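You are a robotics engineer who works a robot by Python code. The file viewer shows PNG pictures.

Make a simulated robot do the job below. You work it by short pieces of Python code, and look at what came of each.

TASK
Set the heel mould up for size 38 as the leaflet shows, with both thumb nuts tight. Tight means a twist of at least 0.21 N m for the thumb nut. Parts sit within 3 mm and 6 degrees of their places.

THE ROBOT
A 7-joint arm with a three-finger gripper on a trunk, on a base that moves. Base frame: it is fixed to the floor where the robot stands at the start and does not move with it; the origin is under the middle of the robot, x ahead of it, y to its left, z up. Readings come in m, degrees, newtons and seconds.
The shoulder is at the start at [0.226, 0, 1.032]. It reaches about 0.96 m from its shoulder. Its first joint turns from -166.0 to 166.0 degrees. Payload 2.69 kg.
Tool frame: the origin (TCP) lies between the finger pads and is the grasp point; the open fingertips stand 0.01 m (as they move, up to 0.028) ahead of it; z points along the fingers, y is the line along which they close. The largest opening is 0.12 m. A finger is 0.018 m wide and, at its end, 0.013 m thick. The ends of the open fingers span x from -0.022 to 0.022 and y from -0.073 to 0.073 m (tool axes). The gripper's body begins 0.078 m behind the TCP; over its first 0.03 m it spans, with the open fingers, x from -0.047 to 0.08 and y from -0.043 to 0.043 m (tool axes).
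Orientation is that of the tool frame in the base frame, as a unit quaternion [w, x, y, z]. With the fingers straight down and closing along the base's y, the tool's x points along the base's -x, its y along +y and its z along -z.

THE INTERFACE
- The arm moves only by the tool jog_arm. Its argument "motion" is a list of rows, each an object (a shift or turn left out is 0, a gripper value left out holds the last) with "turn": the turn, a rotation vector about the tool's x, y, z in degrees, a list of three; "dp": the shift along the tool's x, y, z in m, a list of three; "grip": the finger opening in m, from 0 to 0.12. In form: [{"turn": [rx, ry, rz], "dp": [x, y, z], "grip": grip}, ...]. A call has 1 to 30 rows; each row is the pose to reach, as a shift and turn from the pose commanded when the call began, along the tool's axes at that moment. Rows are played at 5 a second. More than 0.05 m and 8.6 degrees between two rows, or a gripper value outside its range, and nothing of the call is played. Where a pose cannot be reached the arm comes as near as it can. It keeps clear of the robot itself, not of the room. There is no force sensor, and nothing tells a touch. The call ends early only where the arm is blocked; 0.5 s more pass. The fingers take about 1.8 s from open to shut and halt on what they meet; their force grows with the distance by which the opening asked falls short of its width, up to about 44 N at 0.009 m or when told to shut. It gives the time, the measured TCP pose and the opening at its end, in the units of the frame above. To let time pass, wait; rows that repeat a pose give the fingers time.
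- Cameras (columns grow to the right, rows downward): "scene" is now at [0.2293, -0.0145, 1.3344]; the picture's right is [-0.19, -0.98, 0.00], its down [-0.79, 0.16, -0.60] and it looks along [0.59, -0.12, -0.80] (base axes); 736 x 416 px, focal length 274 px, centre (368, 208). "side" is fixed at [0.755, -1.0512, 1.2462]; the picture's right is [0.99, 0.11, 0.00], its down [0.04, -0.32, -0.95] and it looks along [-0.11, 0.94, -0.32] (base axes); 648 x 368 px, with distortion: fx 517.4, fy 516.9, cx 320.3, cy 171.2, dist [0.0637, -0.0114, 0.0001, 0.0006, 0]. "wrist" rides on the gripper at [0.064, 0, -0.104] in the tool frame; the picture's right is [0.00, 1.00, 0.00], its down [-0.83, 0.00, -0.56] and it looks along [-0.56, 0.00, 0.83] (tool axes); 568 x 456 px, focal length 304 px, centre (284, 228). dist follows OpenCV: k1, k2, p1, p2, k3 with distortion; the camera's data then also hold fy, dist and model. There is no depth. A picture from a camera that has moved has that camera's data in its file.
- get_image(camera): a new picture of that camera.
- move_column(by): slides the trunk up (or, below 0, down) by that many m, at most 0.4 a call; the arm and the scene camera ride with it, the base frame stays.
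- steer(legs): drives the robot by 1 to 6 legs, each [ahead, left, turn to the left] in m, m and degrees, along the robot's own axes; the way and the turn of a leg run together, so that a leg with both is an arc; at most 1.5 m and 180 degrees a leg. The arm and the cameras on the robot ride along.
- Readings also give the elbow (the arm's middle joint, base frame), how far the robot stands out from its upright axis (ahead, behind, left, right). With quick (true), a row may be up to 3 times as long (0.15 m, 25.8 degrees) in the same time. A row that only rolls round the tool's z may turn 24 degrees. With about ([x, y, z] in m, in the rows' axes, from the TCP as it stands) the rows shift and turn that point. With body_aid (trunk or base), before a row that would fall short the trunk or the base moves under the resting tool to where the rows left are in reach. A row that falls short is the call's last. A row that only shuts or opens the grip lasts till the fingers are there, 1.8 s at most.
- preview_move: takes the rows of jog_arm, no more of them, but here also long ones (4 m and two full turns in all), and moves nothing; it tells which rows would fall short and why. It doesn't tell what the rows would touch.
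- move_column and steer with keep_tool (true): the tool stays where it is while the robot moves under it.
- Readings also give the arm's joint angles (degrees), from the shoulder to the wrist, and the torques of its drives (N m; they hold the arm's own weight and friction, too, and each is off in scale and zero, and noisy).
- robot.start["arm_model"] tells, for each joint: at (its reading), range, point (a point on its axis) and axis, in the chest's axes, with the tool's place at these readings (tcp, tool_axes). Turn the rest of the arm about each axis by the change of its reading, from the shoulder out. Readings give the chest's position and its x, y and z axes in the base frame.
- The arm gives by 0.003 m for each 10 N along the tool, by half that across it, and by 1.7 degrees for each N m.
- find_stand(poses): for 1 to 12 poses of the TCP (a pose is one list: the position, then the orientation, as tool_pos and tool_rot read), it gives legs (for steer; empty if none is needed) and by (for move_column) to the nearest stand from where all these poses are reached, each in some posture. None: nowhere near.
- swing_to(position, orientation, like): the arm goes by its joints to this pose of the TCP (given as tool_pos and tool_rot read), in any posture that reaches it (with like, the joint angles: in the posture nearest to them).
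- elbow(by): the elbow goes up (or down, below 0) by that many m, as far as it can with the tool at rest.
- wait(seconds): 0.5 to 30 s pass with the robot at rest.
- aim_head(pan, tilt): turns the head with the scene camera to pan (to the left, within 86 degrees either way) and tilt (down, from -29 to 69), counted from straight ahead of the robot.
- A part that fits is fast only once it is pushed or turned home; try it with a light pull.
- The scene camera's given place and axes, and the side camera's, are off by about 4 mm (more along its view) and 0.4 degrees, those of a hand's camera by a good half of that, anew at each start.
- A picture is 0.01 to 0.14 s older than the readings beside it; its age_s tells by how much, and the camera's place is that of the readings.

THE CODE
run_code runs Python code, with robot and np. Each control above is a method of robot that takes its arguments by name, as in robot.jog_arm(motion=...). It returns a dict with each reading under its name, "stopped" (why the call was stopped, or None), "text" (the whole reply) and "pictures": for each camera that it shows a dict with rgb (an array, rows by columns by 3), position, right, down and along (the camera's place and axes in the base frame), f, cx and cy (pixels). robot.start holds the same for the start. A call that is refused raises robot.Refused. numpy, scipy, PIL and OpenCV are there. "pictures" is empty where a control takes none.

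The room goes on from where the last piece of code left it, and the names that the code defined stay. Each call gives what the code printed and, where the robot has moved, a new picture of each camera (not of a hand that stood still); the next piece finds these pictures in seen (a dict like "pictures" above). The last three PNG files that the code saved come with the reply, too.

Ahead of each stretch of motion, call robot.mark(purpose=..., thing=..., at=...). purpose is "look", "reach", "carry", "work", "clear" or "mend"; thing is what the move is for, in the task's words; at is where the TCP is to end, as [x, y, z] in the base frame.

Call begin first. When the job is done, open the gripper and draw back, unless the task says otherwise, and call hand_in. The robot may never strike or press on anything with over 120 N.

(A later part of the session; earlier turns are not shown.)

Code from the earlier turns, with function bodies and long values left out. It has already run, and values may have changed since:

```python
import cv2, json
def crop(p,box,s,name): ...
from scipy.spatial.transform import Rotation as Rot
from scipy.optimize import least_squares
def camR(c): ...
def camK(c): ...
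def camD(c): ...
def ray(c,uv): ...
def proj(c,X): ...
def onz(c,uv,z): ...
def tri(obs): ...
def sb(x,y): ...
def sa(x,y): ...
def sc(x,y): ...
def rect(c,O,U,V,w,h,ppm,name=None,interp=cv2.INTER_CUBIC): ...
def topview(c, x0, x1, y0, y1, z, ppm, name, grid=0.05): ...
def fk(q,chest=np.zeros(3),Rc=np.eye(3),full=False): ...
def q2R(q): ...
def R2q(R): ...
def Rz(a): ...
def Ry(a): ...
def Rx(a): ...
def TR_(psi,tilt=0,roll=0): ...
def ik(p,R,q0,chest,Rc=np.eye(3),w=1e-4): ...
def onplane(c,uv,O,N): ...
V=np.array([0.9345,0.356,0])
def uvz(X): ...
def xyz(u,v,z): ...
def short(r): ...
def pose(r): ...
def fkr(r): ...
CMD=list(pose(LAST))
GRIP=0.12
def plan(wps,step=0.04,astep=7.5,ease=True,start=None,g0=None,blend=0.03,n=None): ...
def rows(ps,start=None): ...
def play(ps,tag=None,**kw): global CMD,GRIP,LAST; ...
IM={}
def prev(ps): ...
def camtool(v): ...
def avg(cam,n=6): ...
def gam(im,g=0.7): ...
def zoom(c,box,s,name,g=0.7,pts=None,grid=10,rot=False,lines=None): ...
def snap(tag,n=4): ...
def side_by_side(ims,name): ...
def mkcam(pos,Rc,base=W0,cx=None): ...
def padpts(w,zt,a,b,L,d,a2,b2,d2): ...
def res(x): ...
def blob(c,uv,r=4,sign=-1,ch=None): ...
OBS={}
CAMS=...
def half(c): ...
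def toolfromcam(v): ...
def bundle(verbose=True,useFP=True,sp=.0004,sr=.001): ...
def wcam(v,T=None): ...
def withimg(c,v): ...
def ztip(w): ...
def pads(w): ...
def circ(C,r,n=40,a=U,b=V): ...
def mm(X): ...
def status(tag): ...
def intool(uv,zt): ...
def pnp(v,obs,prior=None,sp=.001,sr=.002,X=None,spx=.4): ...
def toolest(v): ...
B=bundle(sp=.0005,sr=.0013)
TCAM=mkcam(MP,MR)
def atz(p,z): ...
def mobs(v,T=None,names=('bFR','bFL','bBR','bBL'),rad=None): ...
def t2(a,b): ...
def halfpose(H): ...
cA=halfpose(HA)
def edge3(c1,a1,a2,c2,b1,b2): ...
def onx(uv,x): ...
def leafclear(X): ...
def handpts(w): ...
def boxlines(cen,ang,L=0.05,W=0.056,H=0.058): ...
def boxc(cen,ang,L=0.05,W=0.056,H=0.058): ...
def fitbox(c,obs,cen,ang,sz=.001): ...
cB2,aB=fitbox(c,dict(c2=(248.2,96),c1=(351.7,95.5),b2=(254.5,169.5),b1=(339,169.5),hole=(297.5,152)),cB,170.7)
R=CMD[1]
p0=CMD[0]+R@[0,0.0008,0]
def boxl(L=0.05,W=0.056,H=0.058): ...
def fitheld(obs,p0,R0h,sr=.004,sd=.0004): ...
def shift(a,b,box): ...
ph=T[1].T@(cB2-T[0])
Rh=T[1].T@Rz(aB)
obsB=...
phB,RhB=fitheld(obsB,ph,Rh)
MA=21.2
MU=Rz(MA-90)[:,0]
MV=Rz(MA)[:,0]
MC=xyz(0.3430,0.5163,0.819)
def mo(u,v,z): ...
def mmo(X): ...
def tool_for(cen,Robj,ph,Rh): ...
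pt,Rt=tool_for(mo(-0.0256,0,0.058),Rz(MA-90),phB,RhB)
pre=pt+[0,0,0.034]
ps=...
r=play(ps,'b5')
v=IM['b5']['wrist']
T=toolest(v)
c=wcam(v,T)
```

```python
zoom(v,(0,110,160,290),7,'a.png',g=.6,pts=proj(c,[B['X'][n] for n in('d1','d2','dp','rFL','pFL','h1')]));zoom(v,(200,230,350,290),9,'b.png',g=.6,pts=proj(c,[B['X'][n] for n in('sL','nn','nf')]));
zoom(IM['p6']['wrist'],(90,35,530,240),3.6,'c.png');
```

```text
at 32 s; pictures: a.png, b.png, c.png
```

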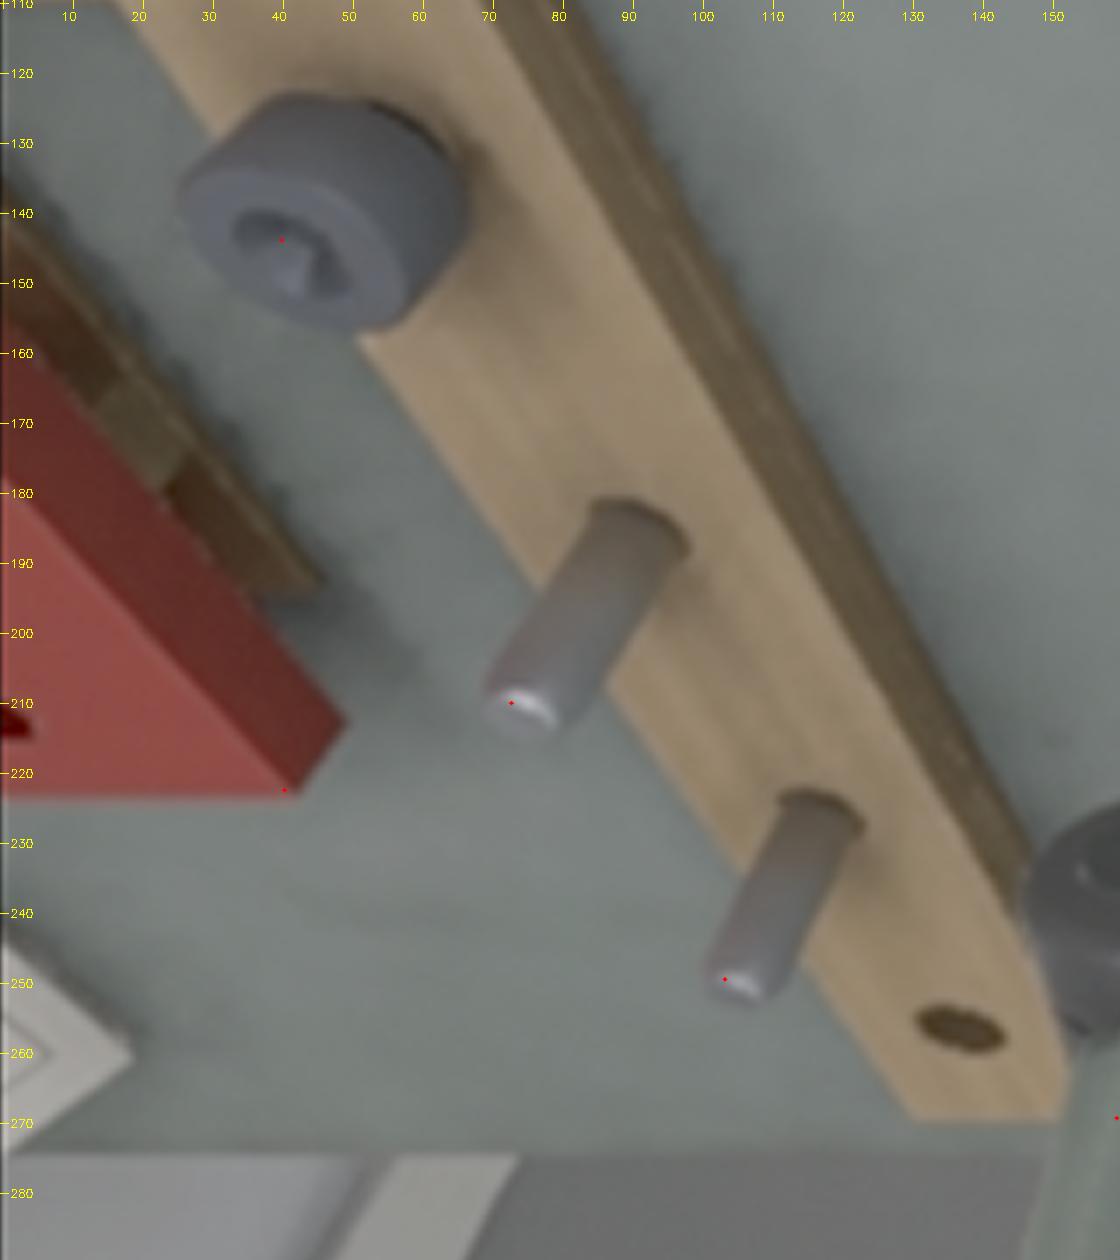

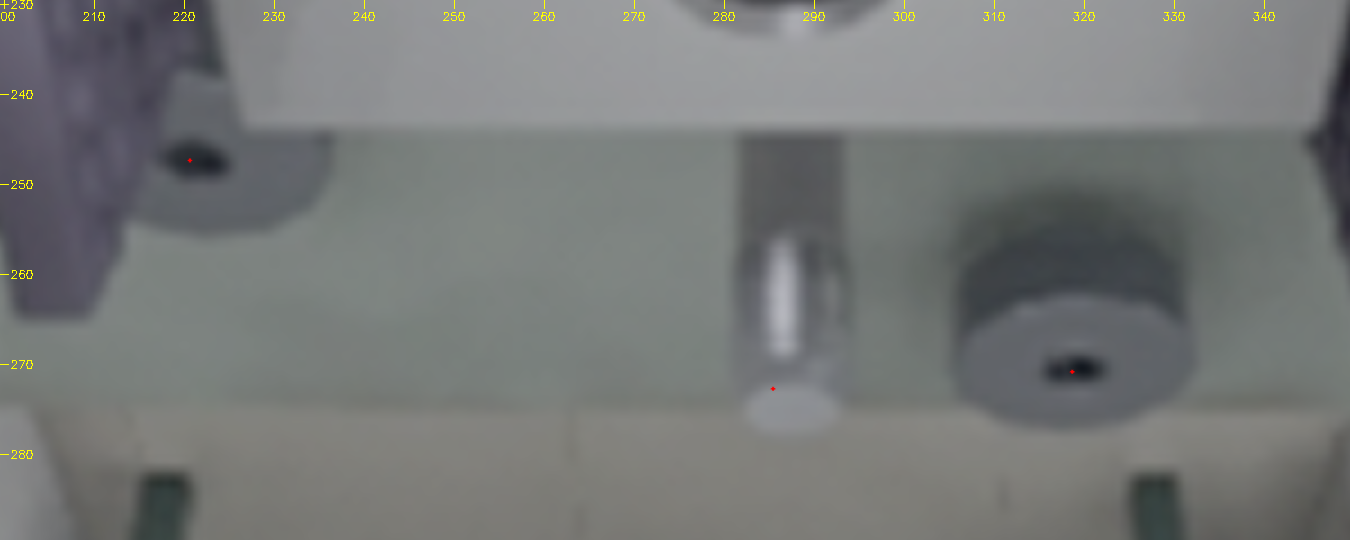

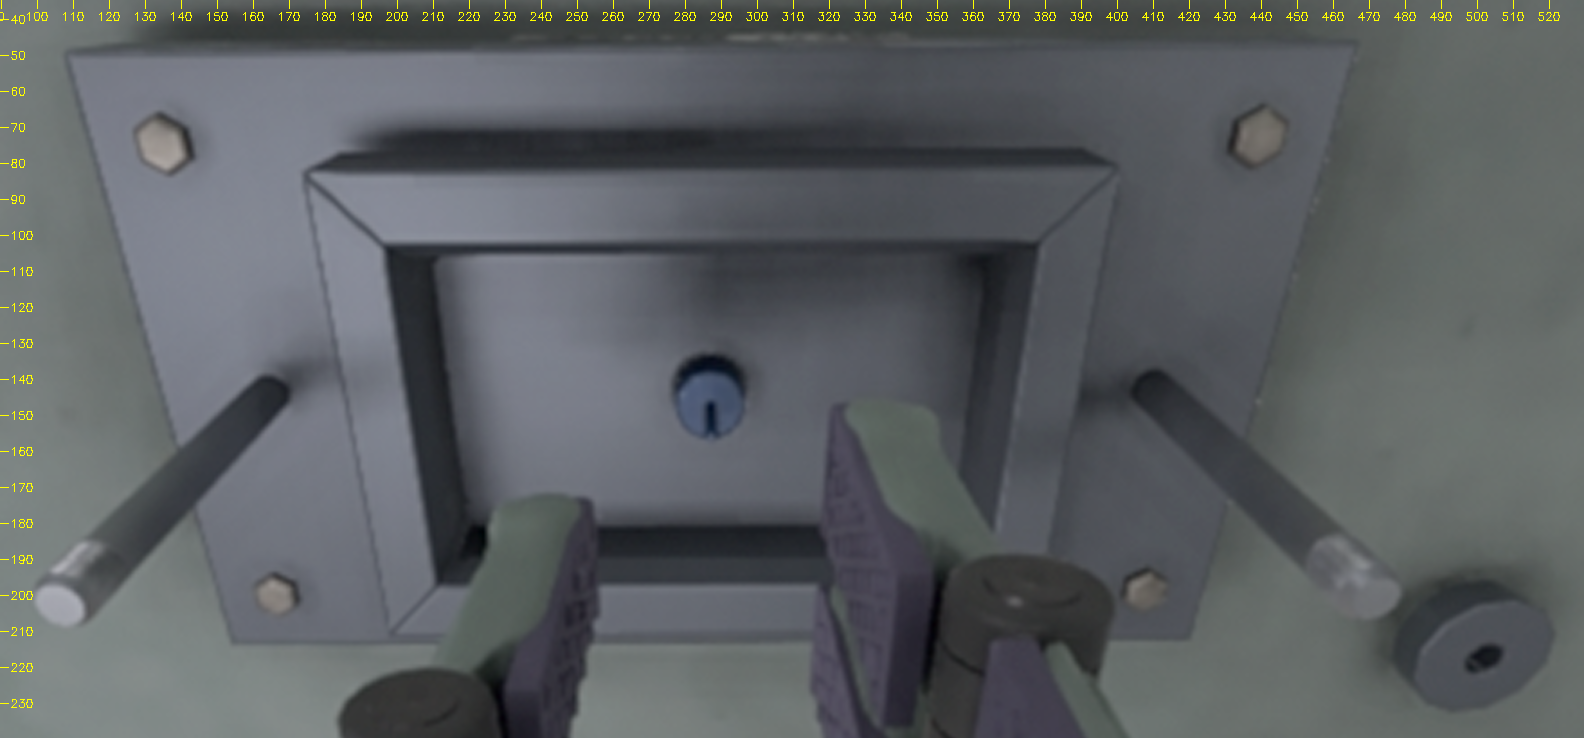

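```python
CAMS['p6']=IM['p6']['wrist'];CAMS['b5']=IM['b5']['wrist']
OBS['p6']=dict(cFR=(108,49.5),cFL=(467.3,46.5),cBR=(154,213.5),cBL=(420,212),oFR=(174.3,82.5),oFL=(400.5,81),iFR=(197,102.7),iFL=(378,101.7),iBR=(211,196.7),bFR=(134.3,74.7),bFL=(439.7,72.5),bBR=(166.3,200),bBL=(408,198.8),sR=(106.5,203),sL=(471,200.7),cpb=(286.8,146.8),cpt=(287.1,155.5),nf=(502,217.3),ch=(286.6,142.3))
OBS['b5']=dict(cpb=(287.8,61.7),cpt=(287.5,75.3),sL=(287.6,275),nn=(319,270.6),nf=(221.2,247.4),dp=(41.2,146),d2=(74.2,212),d1=(104.6,251),pFL=(42.5,223.5),rh=(136.8,256.6))
OBS['p4']['rh']=blob(CAMS['p4'],(513,337.5),11);OBS['p6']['rh']=blob(CAMS['p6'],(484,294),10);OBS['side'].update(rh=(345.8,185.1),cpb=(298.4,219.2),cpt=(298.3,211.3))
for k in('side','scene'):
    OBS[k].pop('sL',0);OBS[k].pop('sR',0)
B=bundle(sp=.0005,sr=.0013)
MP,MR=B['mp'],B['mR'];CS,CD=B['cam']['scene'],B['cam']['side'];TCAM=mkcam(MP,MR)
X=B['X'];C=np.mean([X[n] for n in('cFR','cFL','cBR','cBL','fR','fL','bFR','bFL','bBR','bBL')],0)
d=(X['cFR']-X['cFL']+X['cBR']-X['cBL']+X['bFR']-X['bFL']+X['bBR']-X['bBL']+X['sR']-X['sL']);MA=np.degrees(np.arctan2(d[1],d[0]))+90
MU=Rz(MA-90)[:,0];MV=Rz(MA)[:,0];MC=np.array([C[0],C[1],np.mean([X[n][2] for n in('cFR','cFL','cBR','cBL','fR','fL')])]);print(mm(MC),MA)
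for n in X: print(n,mmo(X[n]),end='; ')
print()
obsB=dict(c2=(206.3,155.2),c1=(367.7,154.7),b2=(226.4,243.8),b1=(346.3,243.9),c2_=(227.7,79.7),c1_=(345.7,79.5),hole=(286.3,224.2))
phB,RhB=fitheld(obsB,ph,Rh)
def heldreport(T,ph,Rh):
    p,R=T;d=boxl()
    print('top centre',mmo(p+R@ph),'bottom centre',mmo(p+R@(ph+Rh@[0,0,-.058])),'rot (u,v,z)',np.round(np.degrees(Rz(MA-90).T@Rot.from_matrix(R@Rh@Rz(MA-90).T).as_rotvec()),2))
heldreport(B['T']['b5'],phB,RhB);print(mmo(B['T']['b5'][0]),mmo(CMD[0]))
```

```text
mount [ 0.0689 -0.0012 -0.1078] rot [ 0.2923  0.1766 -0.0849] sd [0.3643 0.1843 0.7077 1.3358 1.2148 0.9547] 
pads [ 9.8339 12.9834 27.9088  8.7684 12.8973 45.756   0.0637  8.4397 12.9355  1.9045 -0.2964  2.7165]
m1 [ 0.3  0.3 -0.2] [-0.01  0.09  0.01] rms 0.14 []
p1 [ 0.   0.1 -0.1] [0.01 0.   0.  ] rms 0.11 []
side [-3.4  0.1 -1.4] [ 0.15 -0.1   0.03] rms 0.15 []
scene [ 4.3  6.3 -8.2] [ 0.22 -0.13  0.17] rms 0.17 []
w0 [-0.1  0.2 -0.1] [0.   0.01 0.03] rms 0.14 []
w1 [ 0.3 -0.2  0.2] [ 0.   -0.06 -0.05] rms 0.12 []
p2 [0.2 0.1 0.8] [-0.03 -0.04  0.02] rms 0.08 []
p4 [-0.3  0.3 -0.1] [-0.01 -0.02  0.05] rms 0.13 []
p6 [-0.5 -0.1 -0.1] [-0.02  0.02 -0.  ] rms 0.15 []
b5 [-0.  -0.6 -0.1] [ 0.04  0.01 -0.05] rms 0.12 []
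[343.1 516.  820.4] 21.350874024662758
bBL [-93.5  43.8   2.6]; bBR [94.  43.8  2.4]; bFL [-94.  -43.8   1.6]; bFR [ 94.2 -43.8   2. ]; be1 [169.1 224.  -11.4]; be2 [166.5 247.9 -11.2]; br1 [219.4   9.5 -11.6]; br2 [241.3  -0.1 -11.5]; cBL [-107.3   57.6   -0.2]; cBR [107.6  57.5   0.1]; cFL [-107.8  -57.4   -1.5]; cFR [107.1 -57.4   0.2]; ch [ 0.1 -0.3 -0.4]; cpb [0.2 0.1 8.2]; cpt [ 0.2  0.3 24.5]; d1 [-149.6  160.4   20.6]; d2 [-99.6 160.2  21.2]; dp [-49.7 160.4   9.7]; fL [-85.8   0.1   0.1]; fR [85.6 -0.4  1.3]; h1 [-115.7  240.2    5.7]; h2 [-65.8 240.    5.8]; h3 [-42.8 240.    5.8]; h4 [-16.7 240.1   5.9]; h5 [  6.3 240.    6. ]; h6 [ 56.3 239.8   6. ]; iBL [-53.5  31.3  21.2]; iBR [53.2 30.2 23.1]; iFL [-52.7 -31.3  22.7]; iFR [ 52.6 -31.6  23.3]; nf [-180.8   66.9   -6.6]; nn [-223.8  -34.9   -6.7]; oBL [-65.   43.6  20.1]; oBR [64.4 42.2 22.2]; oFL [-64.  -42.1  21.3]; oFR [ 64.2 -42.2  21.9]; pBL [-130.1  267.1    6.2]; pBR [ 73.  266.8   6.7]; pFL [-131.   212.2    5.1]; pFR [ 71.7 213.1   5.1]; pinb [-199.7  160.4    2.7]; pint [-199.9  160.6   18.2]; rBR [125.7 176.2  -7.4]; rFL [-224.9  143.4   -8.6]; rFR [124.7 143.3  -8.6]; rh [-199.9  160.5   -8.7]; sL [-85.6   0.2  84.6]; sR [86.2  0.3 84.7]; 
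held [ 7.3 -0.1 -1. ] drot [-0.05  0.24 -0.13] dims [-0.2 -0.4  0.6] res [-0.3 -0.4  0.3  0.1  0.5 -0.1 -0.4  0.  -0.3  0.2  0.1  0.3  0.1 -0.1]
top centre [-23.6   0.7  90.8] bottom centre [-23.7   0.9  32.8] rot (u,v,z) [ 0.18  0.08 -0.33]
[-30.9   0.7  91.8] [-32.    0.4  92.7]
at 32 s; pictures: none, as the robot has not moved
```

```python
def correct(T,ph,Rh,cen,Robj):
    """command pose that takes the held thing (ph,Rh in tool) from estimated tool pose T to cen,Robj"""
    pt,Rt=tool_for(cen,Robj,ph,Rh);dR=Rt@T[1].T
    return CMD[0]+(pt-T[0]),dR@CMD[1]
pc,Rcm=correct(B['T']['b5'],phB,RhB,mo(-0.0254,0,0.058),Rz(MA-90));print(mmo(pc))
robot.mark(purpose='carry',thing='mould half (far one)',at=[float(x) for x in pc])
r=play([(pc+[0,0,z],Rcm,GRIP) for z in(0.029,0.025,0.021,0.017,0.013)],'b6');status('b6')
v=IM['b6']['wrist'];print(shift(IM['b5']['wrist'],v,(262,208,312,240)),shift(IM['b5']['wrist'],v,(212,146,240,166)))
zoom(v,(170,20,410,200),6,'a.png',g=.6);zoom(IM['b6']['side'],(255,160,345,255),10,'b.png');
```

```text
[-33.8  -0.4  59.9]
t 33.7 pos [ 0.5911 -0.1047  0.8926] err mm [-0.5  1.  -0.7] rot err [ 0.04 -0.17 -0.06] w 0.056 
  q [-71.9, 110.4, 81.8, 134.3, 76.8, 94.9, 26.6] tq [0.76, 12.73, -9.62, -2.11, 0.32, 1.17, -0.17] chest z 1.0312
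b6 cam in meas tool [ 0.0635 -0.0007 -0.1043] in cmd [ 0.0626 -0.0003 -0.1034]  [ 0.0063  0.0047 -0.0004 -0.5558]
tool(cam) uvz [309.3 515.3 892.3] cmd [309.4 515.2 893.3] meas [308.3 515.1 892.6] rot-cmd [0.24 0.06 0.03]
(array([-0.02, -0.01], dtype=float32), 0.999) (array([ 0.05, -0.  ], dtype=float32), 0.997)
at 34 s; pictures: scene, wrist, side, a.png, b.png
```

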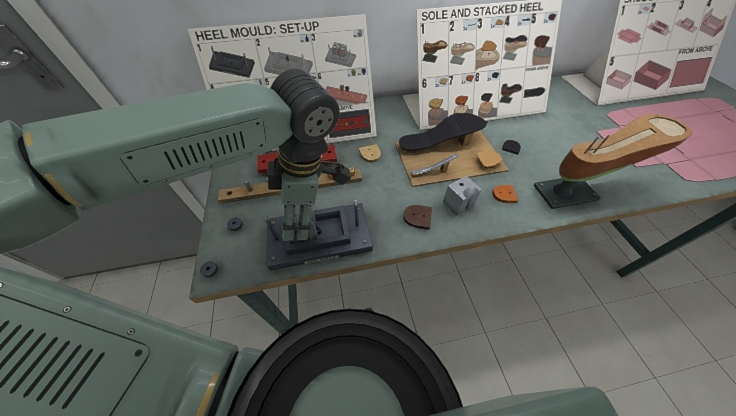

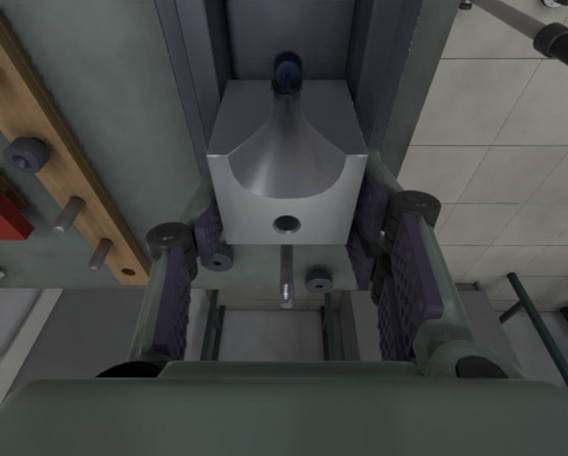

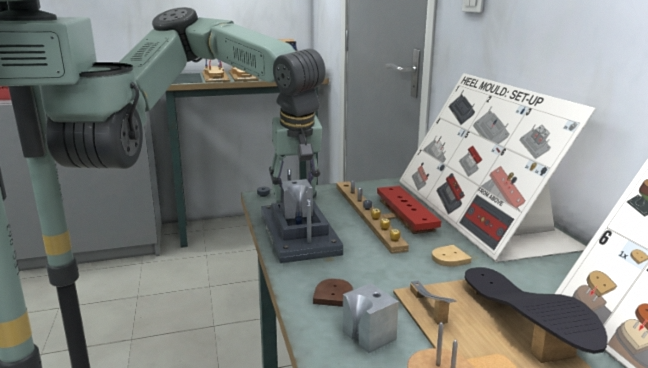

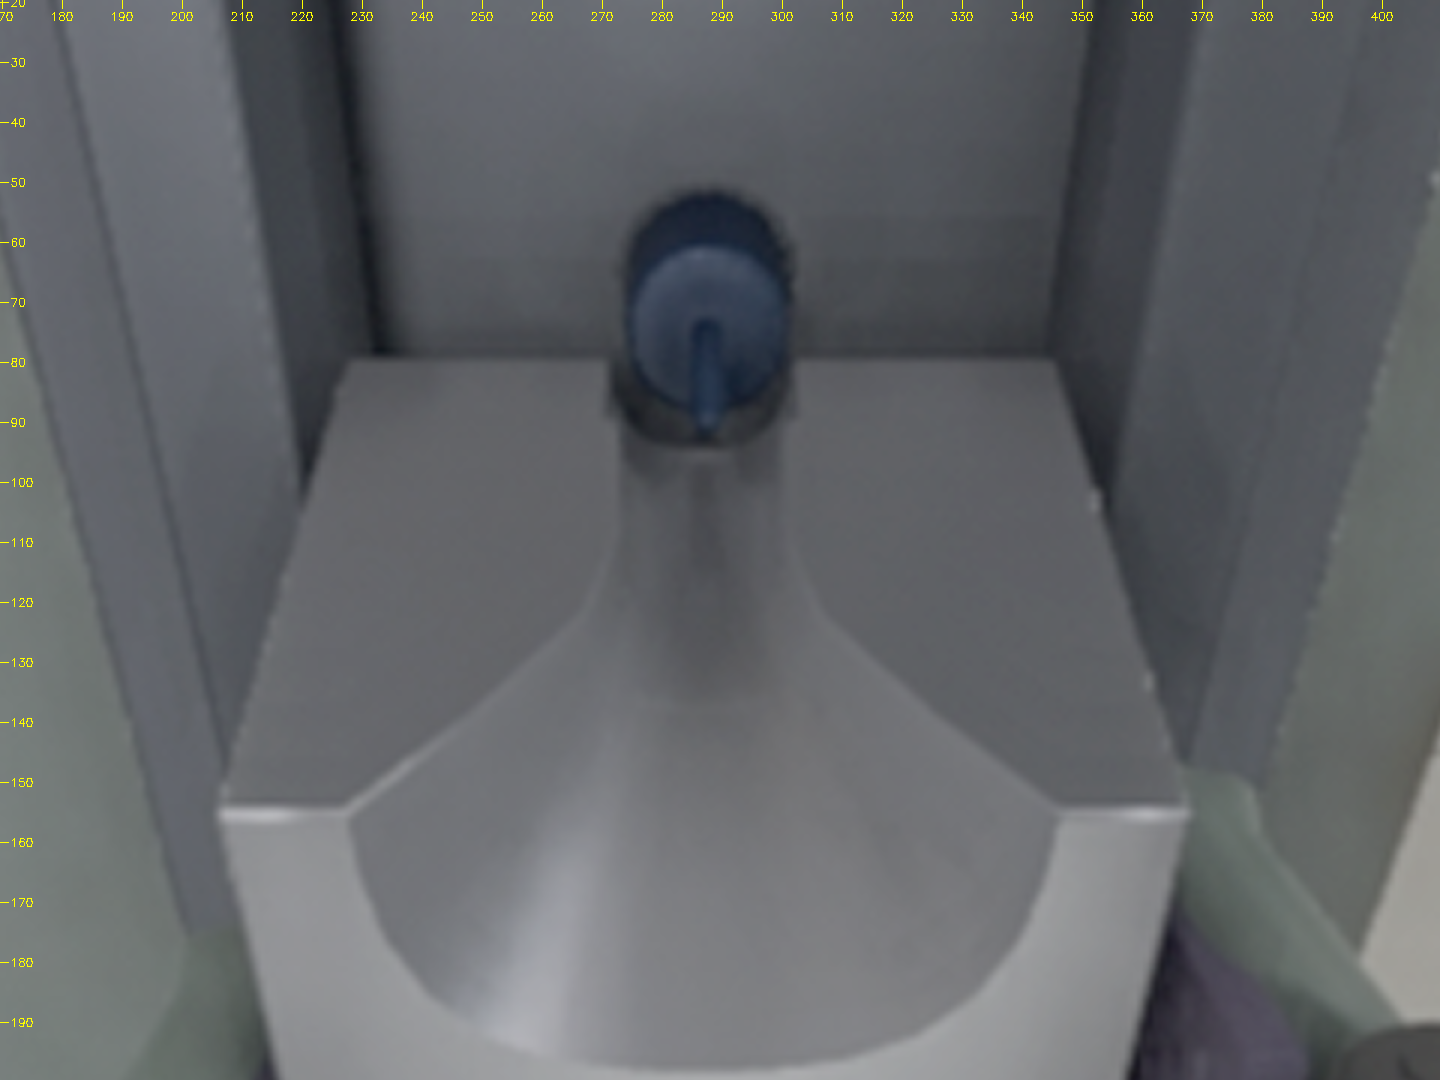

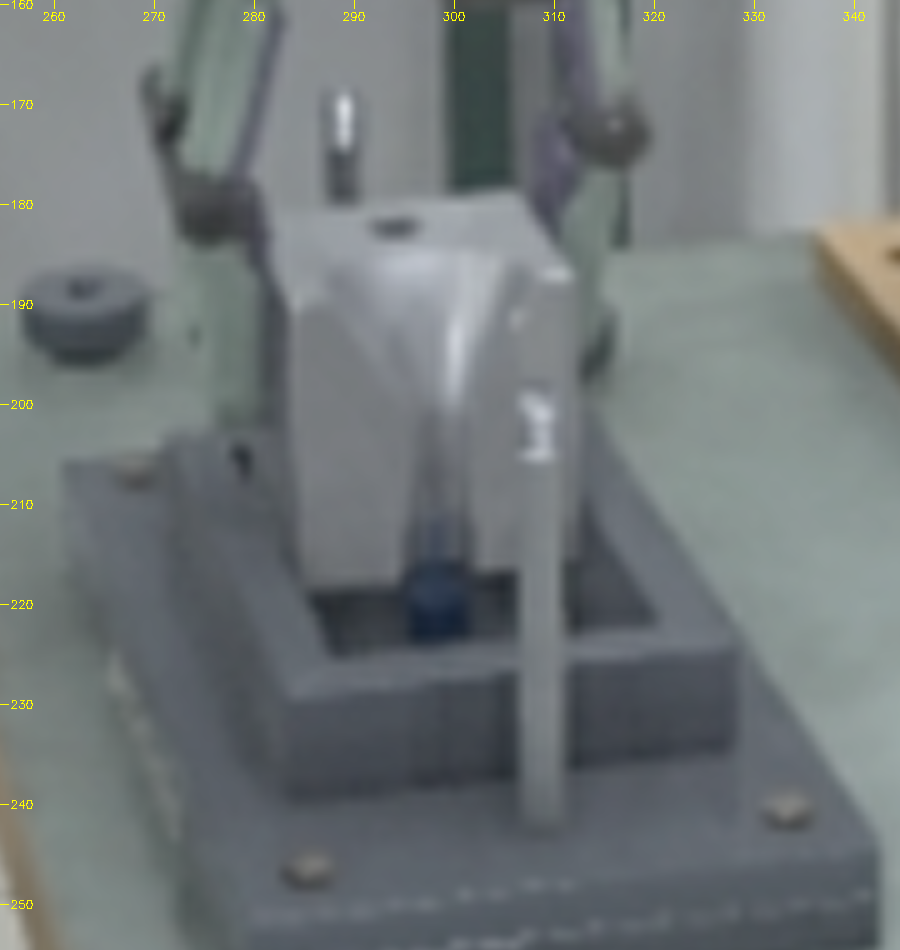

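```python
pc=pc+Rcm@[0,0.0003,0]
r=play([(pc+[0,0,z],Rcm,GRIP) for z in(0.009,0.006,0.003,0.001,-0.0005,-0.001)],'b7');status('b7')
v=IM['b7']['wrist'];print(shift(IM['b5']['wrist'],v,(262,208,312,240)),shift(IM['b5']['wrist'],v,(212,146,240,166)))
def auto(v,names,T=None,r_mm=None):
    c=wcam(v,T or toolest(v));o={}
    for n in names:
        Xn=B['X'][n];uv=proj(c,Xn)[0];d=(Xn-c['position'])@c['along']
        if not(8<uv[0]<560 and 8<uv[1]<355): continue
        rr,sg,chn={'b':(.0062,1,0),'n':(.007,-1,None),'r':(.009,-1,None),'h':(.008,-1,0)}[n[0]]
        o[n]=blob(v,uv,rr*c['f']/d,sg,chn)
    return o
o=auto(v,['nn','nf','rh']);print(o)
side_by_side([zoom(v,(200,30,380,180),5,None,g=.6),zoom(v,(200,235,350,345),6,None,g=.6,pts=list(o.values()))],'a.png')
```

```text
t 35.2 pos [ 0.5913 -0.1051  0.8808] err mm [-0.   0.7  1.5] rot err [-0.06 -0.12  0.01] w 0.056 
  q [-71.5, 109.6, 83.7, 134.8, 78.3, 94.0, 26.0] tq [1.76, 11.59, -8.45, -1.58, 0.31, 0.4, -0.08] chest z 1.0313
b7 cam in meas tool [ 0.0652 -0.0005 -0.1052] in cmd [ 0.064  -0.0006 -0.1065]  [ 0.0063  0.0021  0.0018 -0.5521]
tool(cam) uvz [311.9 515.  880.6] cmd [309.4 514.9 879.3] meas [308.7 515.2 880.8] rot-cmd [ 0.1  -0.19  0.06]
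(array([-0.03, -0.02], dtype=float32), 0.999) (array([-0.05,  0.23], dtype=float32), 0.964)
{'nn': (np.float64(318.64), np.float64(296.56)), 'nf': (np.float64(213.41), np.float64(274.06)), 'rh': (np.float64(122.22), np.float64(282.33))}
at 35 s; pictures: scene, wrist, side, a.png
```

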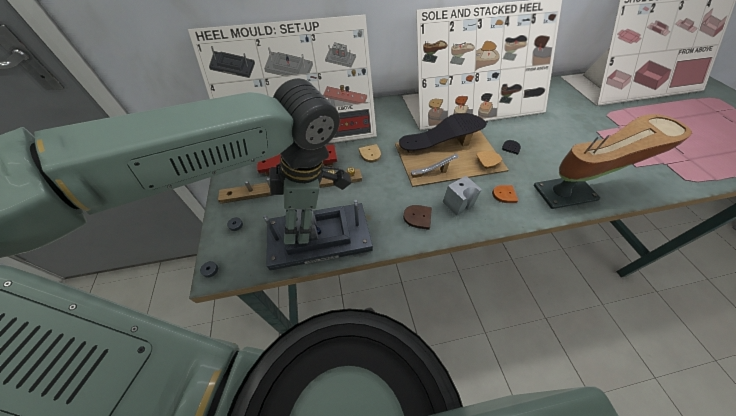

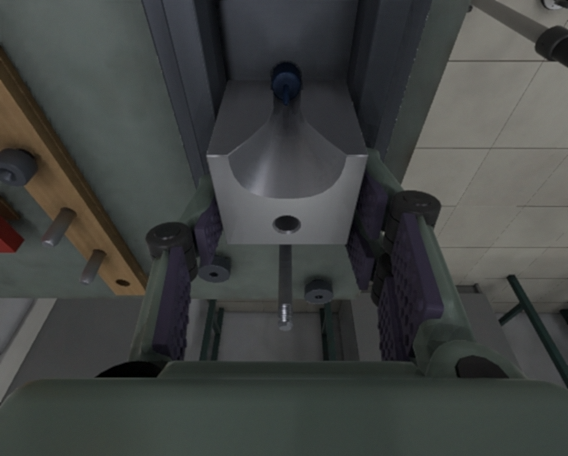

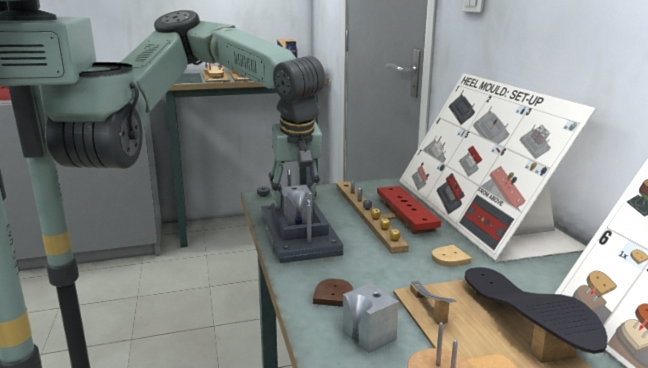

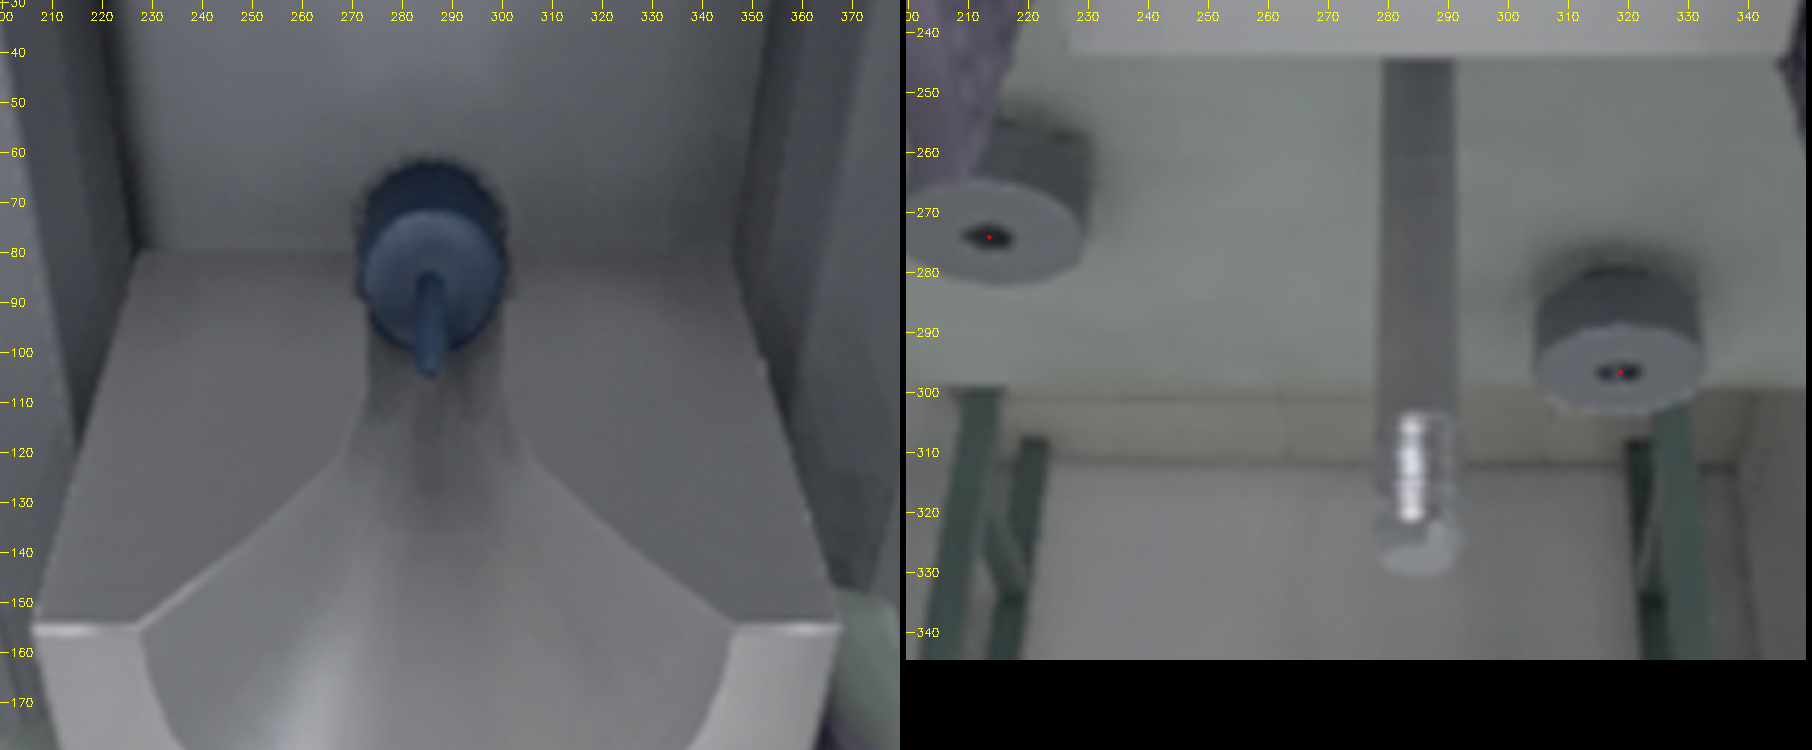

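```python
R=CMD[1];p0=CMD[0]+[0,0,0.001]
robot.mark(purpose='clear',thing='mould half (far one)',at=[float(x) for x in p0+[0,0,.06]])
r=play([(p0,R,0.056),(p0,R,0.064),(p0+[0,0,.003],R,0.07),(p0+[0,0,.015],R,0.073),(p0+[0,0,.038],R,0.075),(p0+[0,0,.066],R,0.076)],'b8')
RA=TR_(222.2);gA=np.array([cA[0],cA[1],0.8595])+RA[:,0]*0.001
v=IM['b8']['wrist'];zoom(v,(170,0,410,200),6,'a.png',g=.6)
ps=plan([(xyz(0.40,0.52,0.985),TR_(135,10),0.078),(xyz(0.62,0.535,0.975),TR_(205,0),0.08),(gA+[0,0,0.07],RA,0.08)],step=0.04,astep=7.8);prev(ps);
```

```text
t 37.1 pos [ 0.5911 -0.1063  0.9458] err mm [-0.2 -0.5 -0.5] rot err [-0.35 -0.31 -0.16] w 0.0755 
  q [-73.2, 112.3, 74.2, 131.5, 70.4, 99.3, 29.0] tq [2.31, 12.18, -8.53, -3.03, 0.24, 0.67, -0.14] chest z 1.0334
b8 cam in meas tool [ 0.0646 -0.0012 -0.1036] in cmd [ 0.0644 -0.0003 -0.1037]  [ 0.0032  0.0014  0.0007 -0.5518]
16 every row is in reach
at 37 s; pictures: scene, wrist, side, a.png
```

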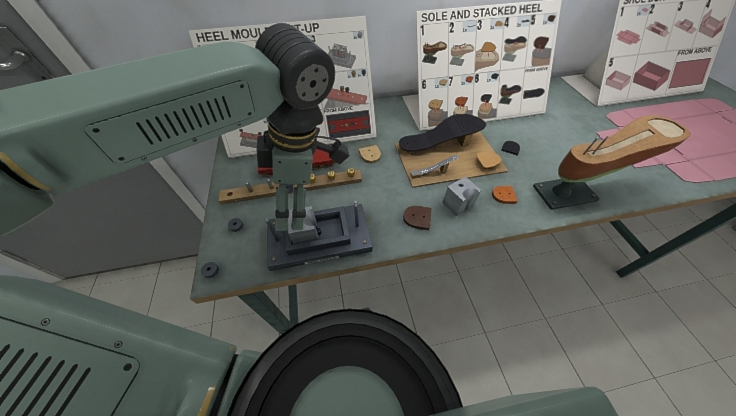

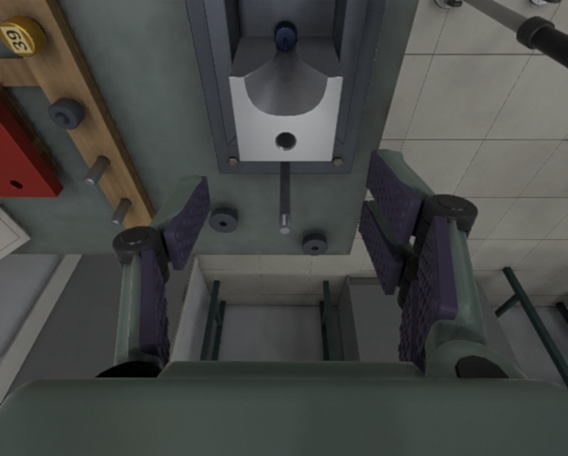

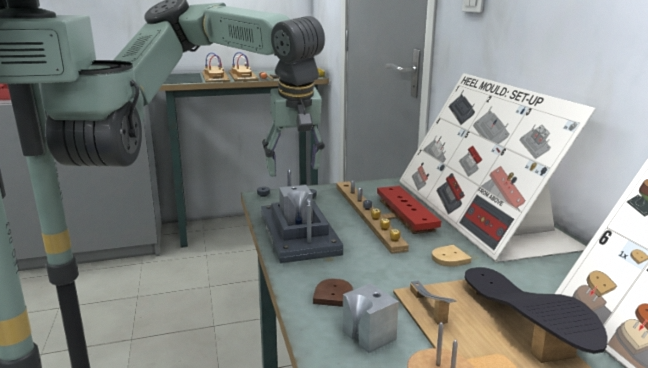

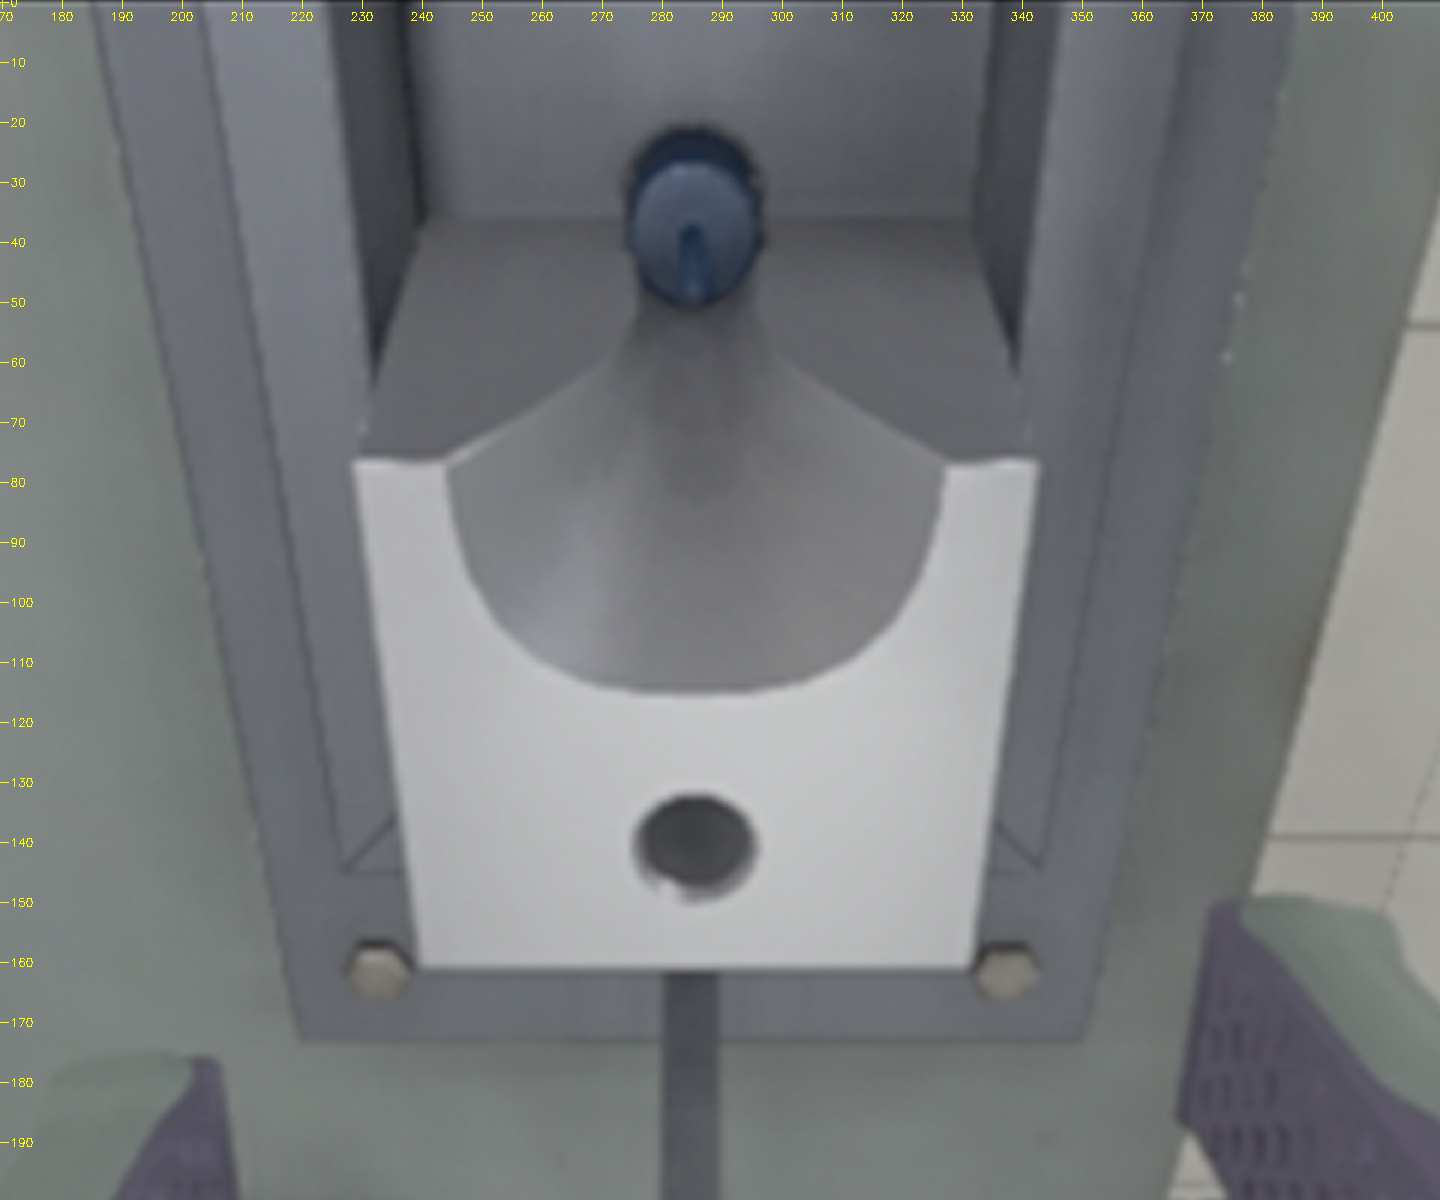

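```python
CAMS['b8']=v
OBS['b8']=dict(cpb=(285.2,38.7),cpt=(285.1,48.7),bBL=(232.6,162.3),bFL=(337.7,162.4),cBL=(219.5,173.2),cFL=(350.3,173.6),oBL=(226.5,145.3),oFL=(343.7,145.3),sL=blob(v,(285,230),5,1),**auto(v,['nn','nf','h1']))
T8=pnp(v,OBS['b8'],toolest(v))
cL,aL=fitbox(wcam(v,T8),dict(c2=(228.3,76.3),c1=(342.8,76.3),b2=(239.3,161),b1=(331.7,161.3),hole=(285.4,141),c2_=(240.5,36),c1_=(331.7,36)),mo(-.0254,0,.0585),MA-90);print(mmo(cL),aL-(MA-90))
robot.mark(purpose='reach',thing='mould half (near one)',at=[float(x) for x in gA])
r=play(ps,'a1');status('a1')
v=IM['a1']['wrist'];c=wcam(v,toolest(v))
zoom(v,(190,70,380,240),7,'a.png',g=.8,lines=[proj(c,l) for l in boxlines(cA,222.2)]);
```

```text
pnp [311.1 514.9 945.1] d [ 0.9  0.2 -0.5] drot [ 0.16 -0.02  0.03] res [ 0.3  0.1  0.1  0.3  0.5 -0.  -0.3 -0.   0.2 -0.   0.  -0.5 -0.9 -0.4 -0.3 -0.4  0.3  0.2 -0.1  0.3  0.2  0.1 -0.2  0.3]
box [317.6 515.6 879.1] -68.6 [-0.1  0.   0.5  0.1  0.3 -0.1 -0.4 -0.2  0.1 -0.  -0.4  0.1 -0.1  0.1  0.1]
[-25.6  -0.1  58.8] 0.04453003937366873
t 40.8 pos [ 0.7515 -0.4426  0.9268] err mm [ 0.8 -0.4 -2.7] rot err [-0.19  0.17 -0.  ] w 0.0795 
  q [-15.5, 109.2, 84.7, 105.2, 69.9, 89.8, -112.4] tq [1.24, 15.95, -10.81, -2.1, 0.12, 0.23, -0.05] chest z 1.0319
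a1 cam in meas tool [ 0.0636 -0.0011 -0.1063] in cmd [ 0.0643 -0.0003 -0.1033]  [ 0.006   0.0016  0.0021 -0.5591]
tool(cam) uvz [680.1 545.7 928.7] cmd [680.5 544.2 929.5] meas [681.1 544.7 926.8] rot-cmd [-0.29 -0.06  0.07]
at 41 s; pictures: scene, wrist, side, a.png
```

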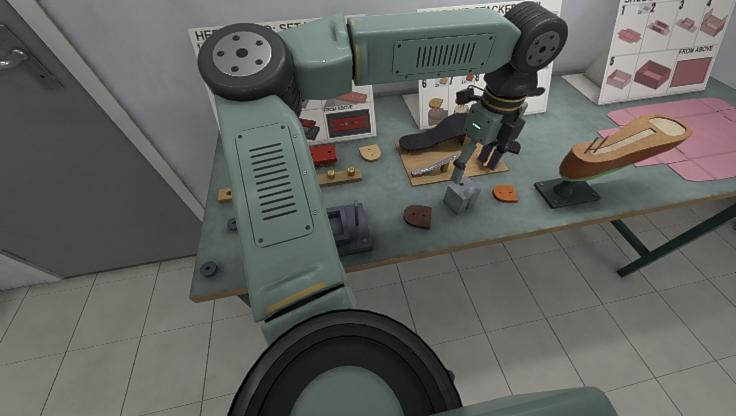

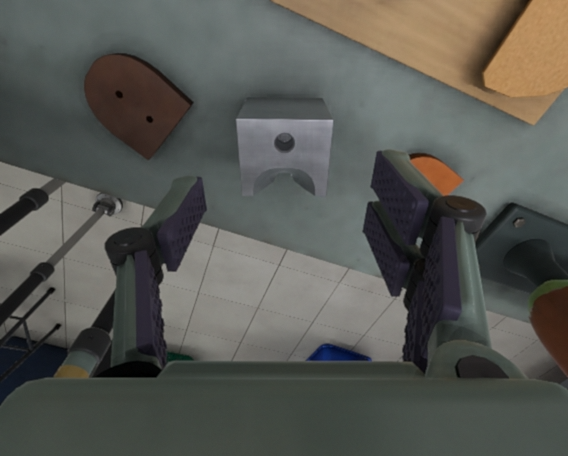

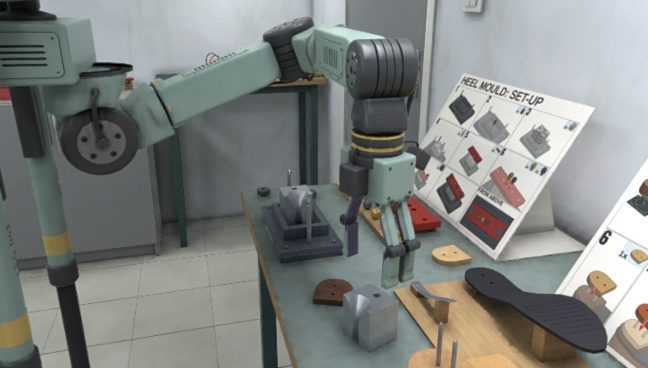

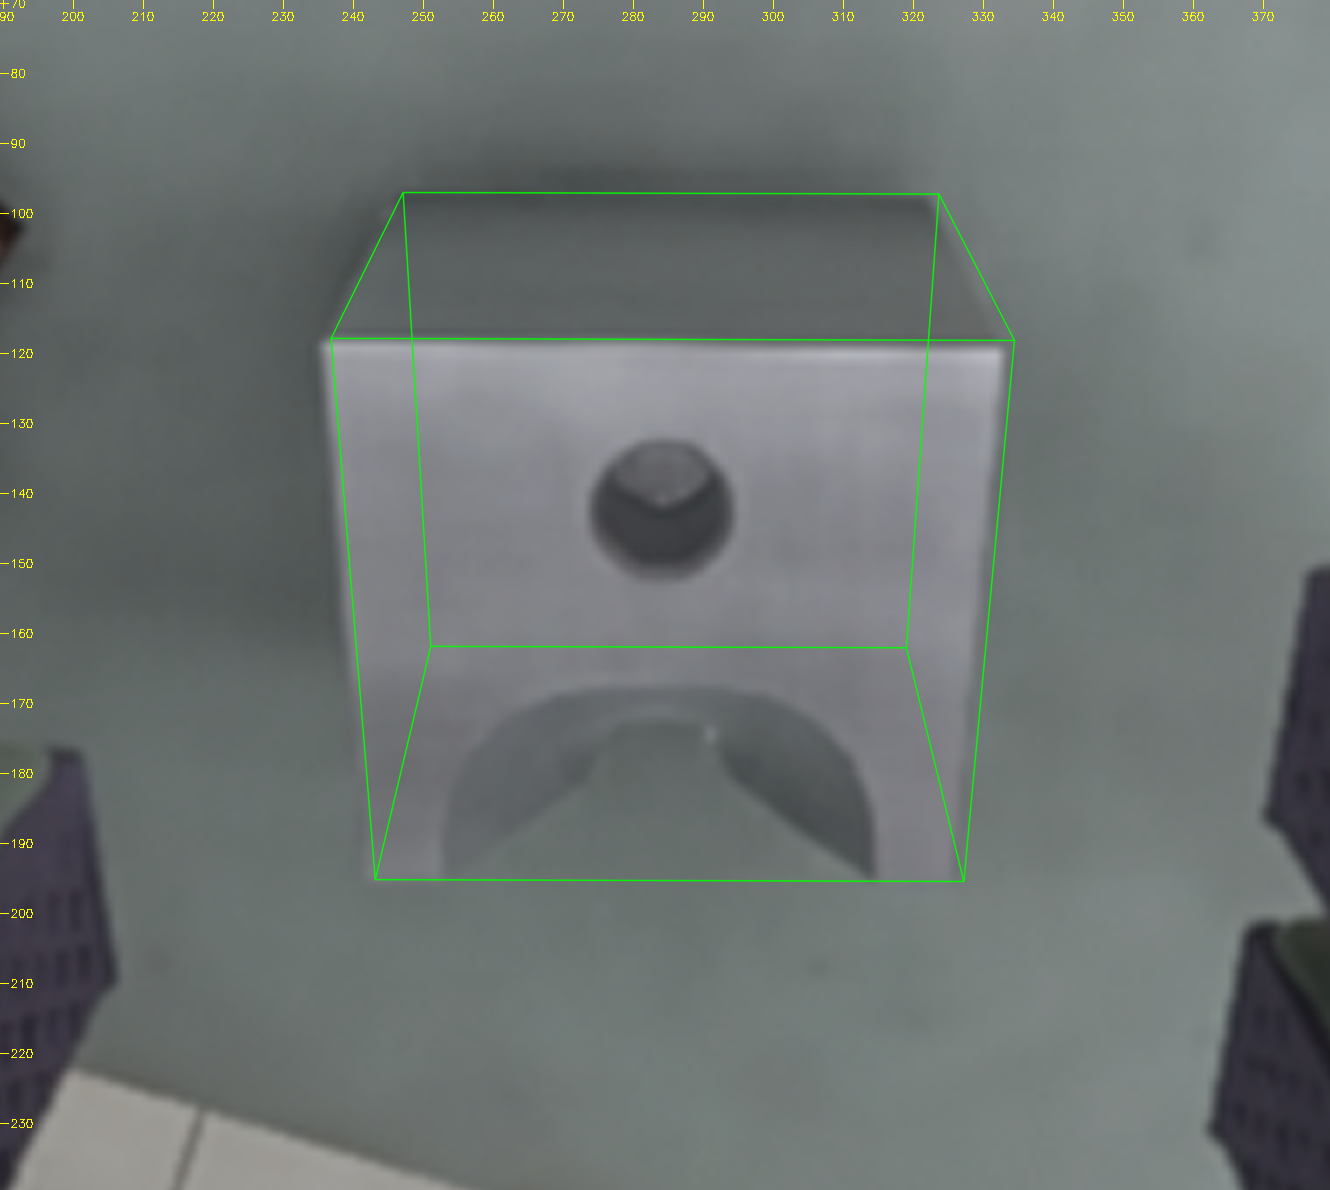

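```python
T=toolest(v);c=wcam(v,T)
cA2,aA=fitbox(c,dict(b1=(235.5,118.2),b2=(333.3,119.2),c1=(242.2,195.2),c2=(326.3,195.8),hole=(284.2,142.5)),cA,222.2)
sag=T[0]-CMD[0];print(mm(sag))
RA=TR_(aA);gA=cA2+[0,0,0.002]+RA[:,0]*0.001
ps=plan([(gA-sag+[0,0,.04],RA,0.074),(gA-sag,RA,0.068)],step=0.022,blend=.012)
p0=gA-sag
r=play(ps+[(p0,RA,0.06),(p0,RA,0.052),(p0,RA,0.044),(p0,RA,0.044),(p0,RA,0.044)],'a2');status('a2')
v=IM['a2']['wrist'];zoom(v,(190,80,385,270),7,'a.png',g=.8,lines=[proj(wcam(v,toolest(v)),l) for l in boxlines(cA2,aA)]);
```

```text
box [680.3 542.7 856.4] 222.07 [ 0.3  0.1 -0.  -0.4 -0.1  0.2 -0.3  0.1  0.2  0.  -0. ]
[ 0.1  0.7 -1.2]
t 43.8 pos [ 0.7489 -0.441   0.859 ] err mm [-0.4  1.  -0.6] rot err [-0.04  0.11  0.13] w 0.0557 
  q [-15.3, 105.0, 91.4, 108.7, 76.0, 84.1, -114.3] tq [2.59, 16.43, -10.91, -1.1, 0.03, 0.44, -0.15] chest z 1.0319
a2 cam in meas tool [ 0.0643  0.0007 -0.1036] in cmd [ 0.0649 -0.0005 -0.1029]  [ 0.0082  0.0032  0.0019 -0.5573]
tool(cam) uvz [679.  545.1 858.3] cmd [679.8 542.9 859.6] meas [678.7 542.9 859. ] rot-cmd [-0.21  0.07  0.19]
at 44 s; pictures: scene, wrist, side, a.png
```

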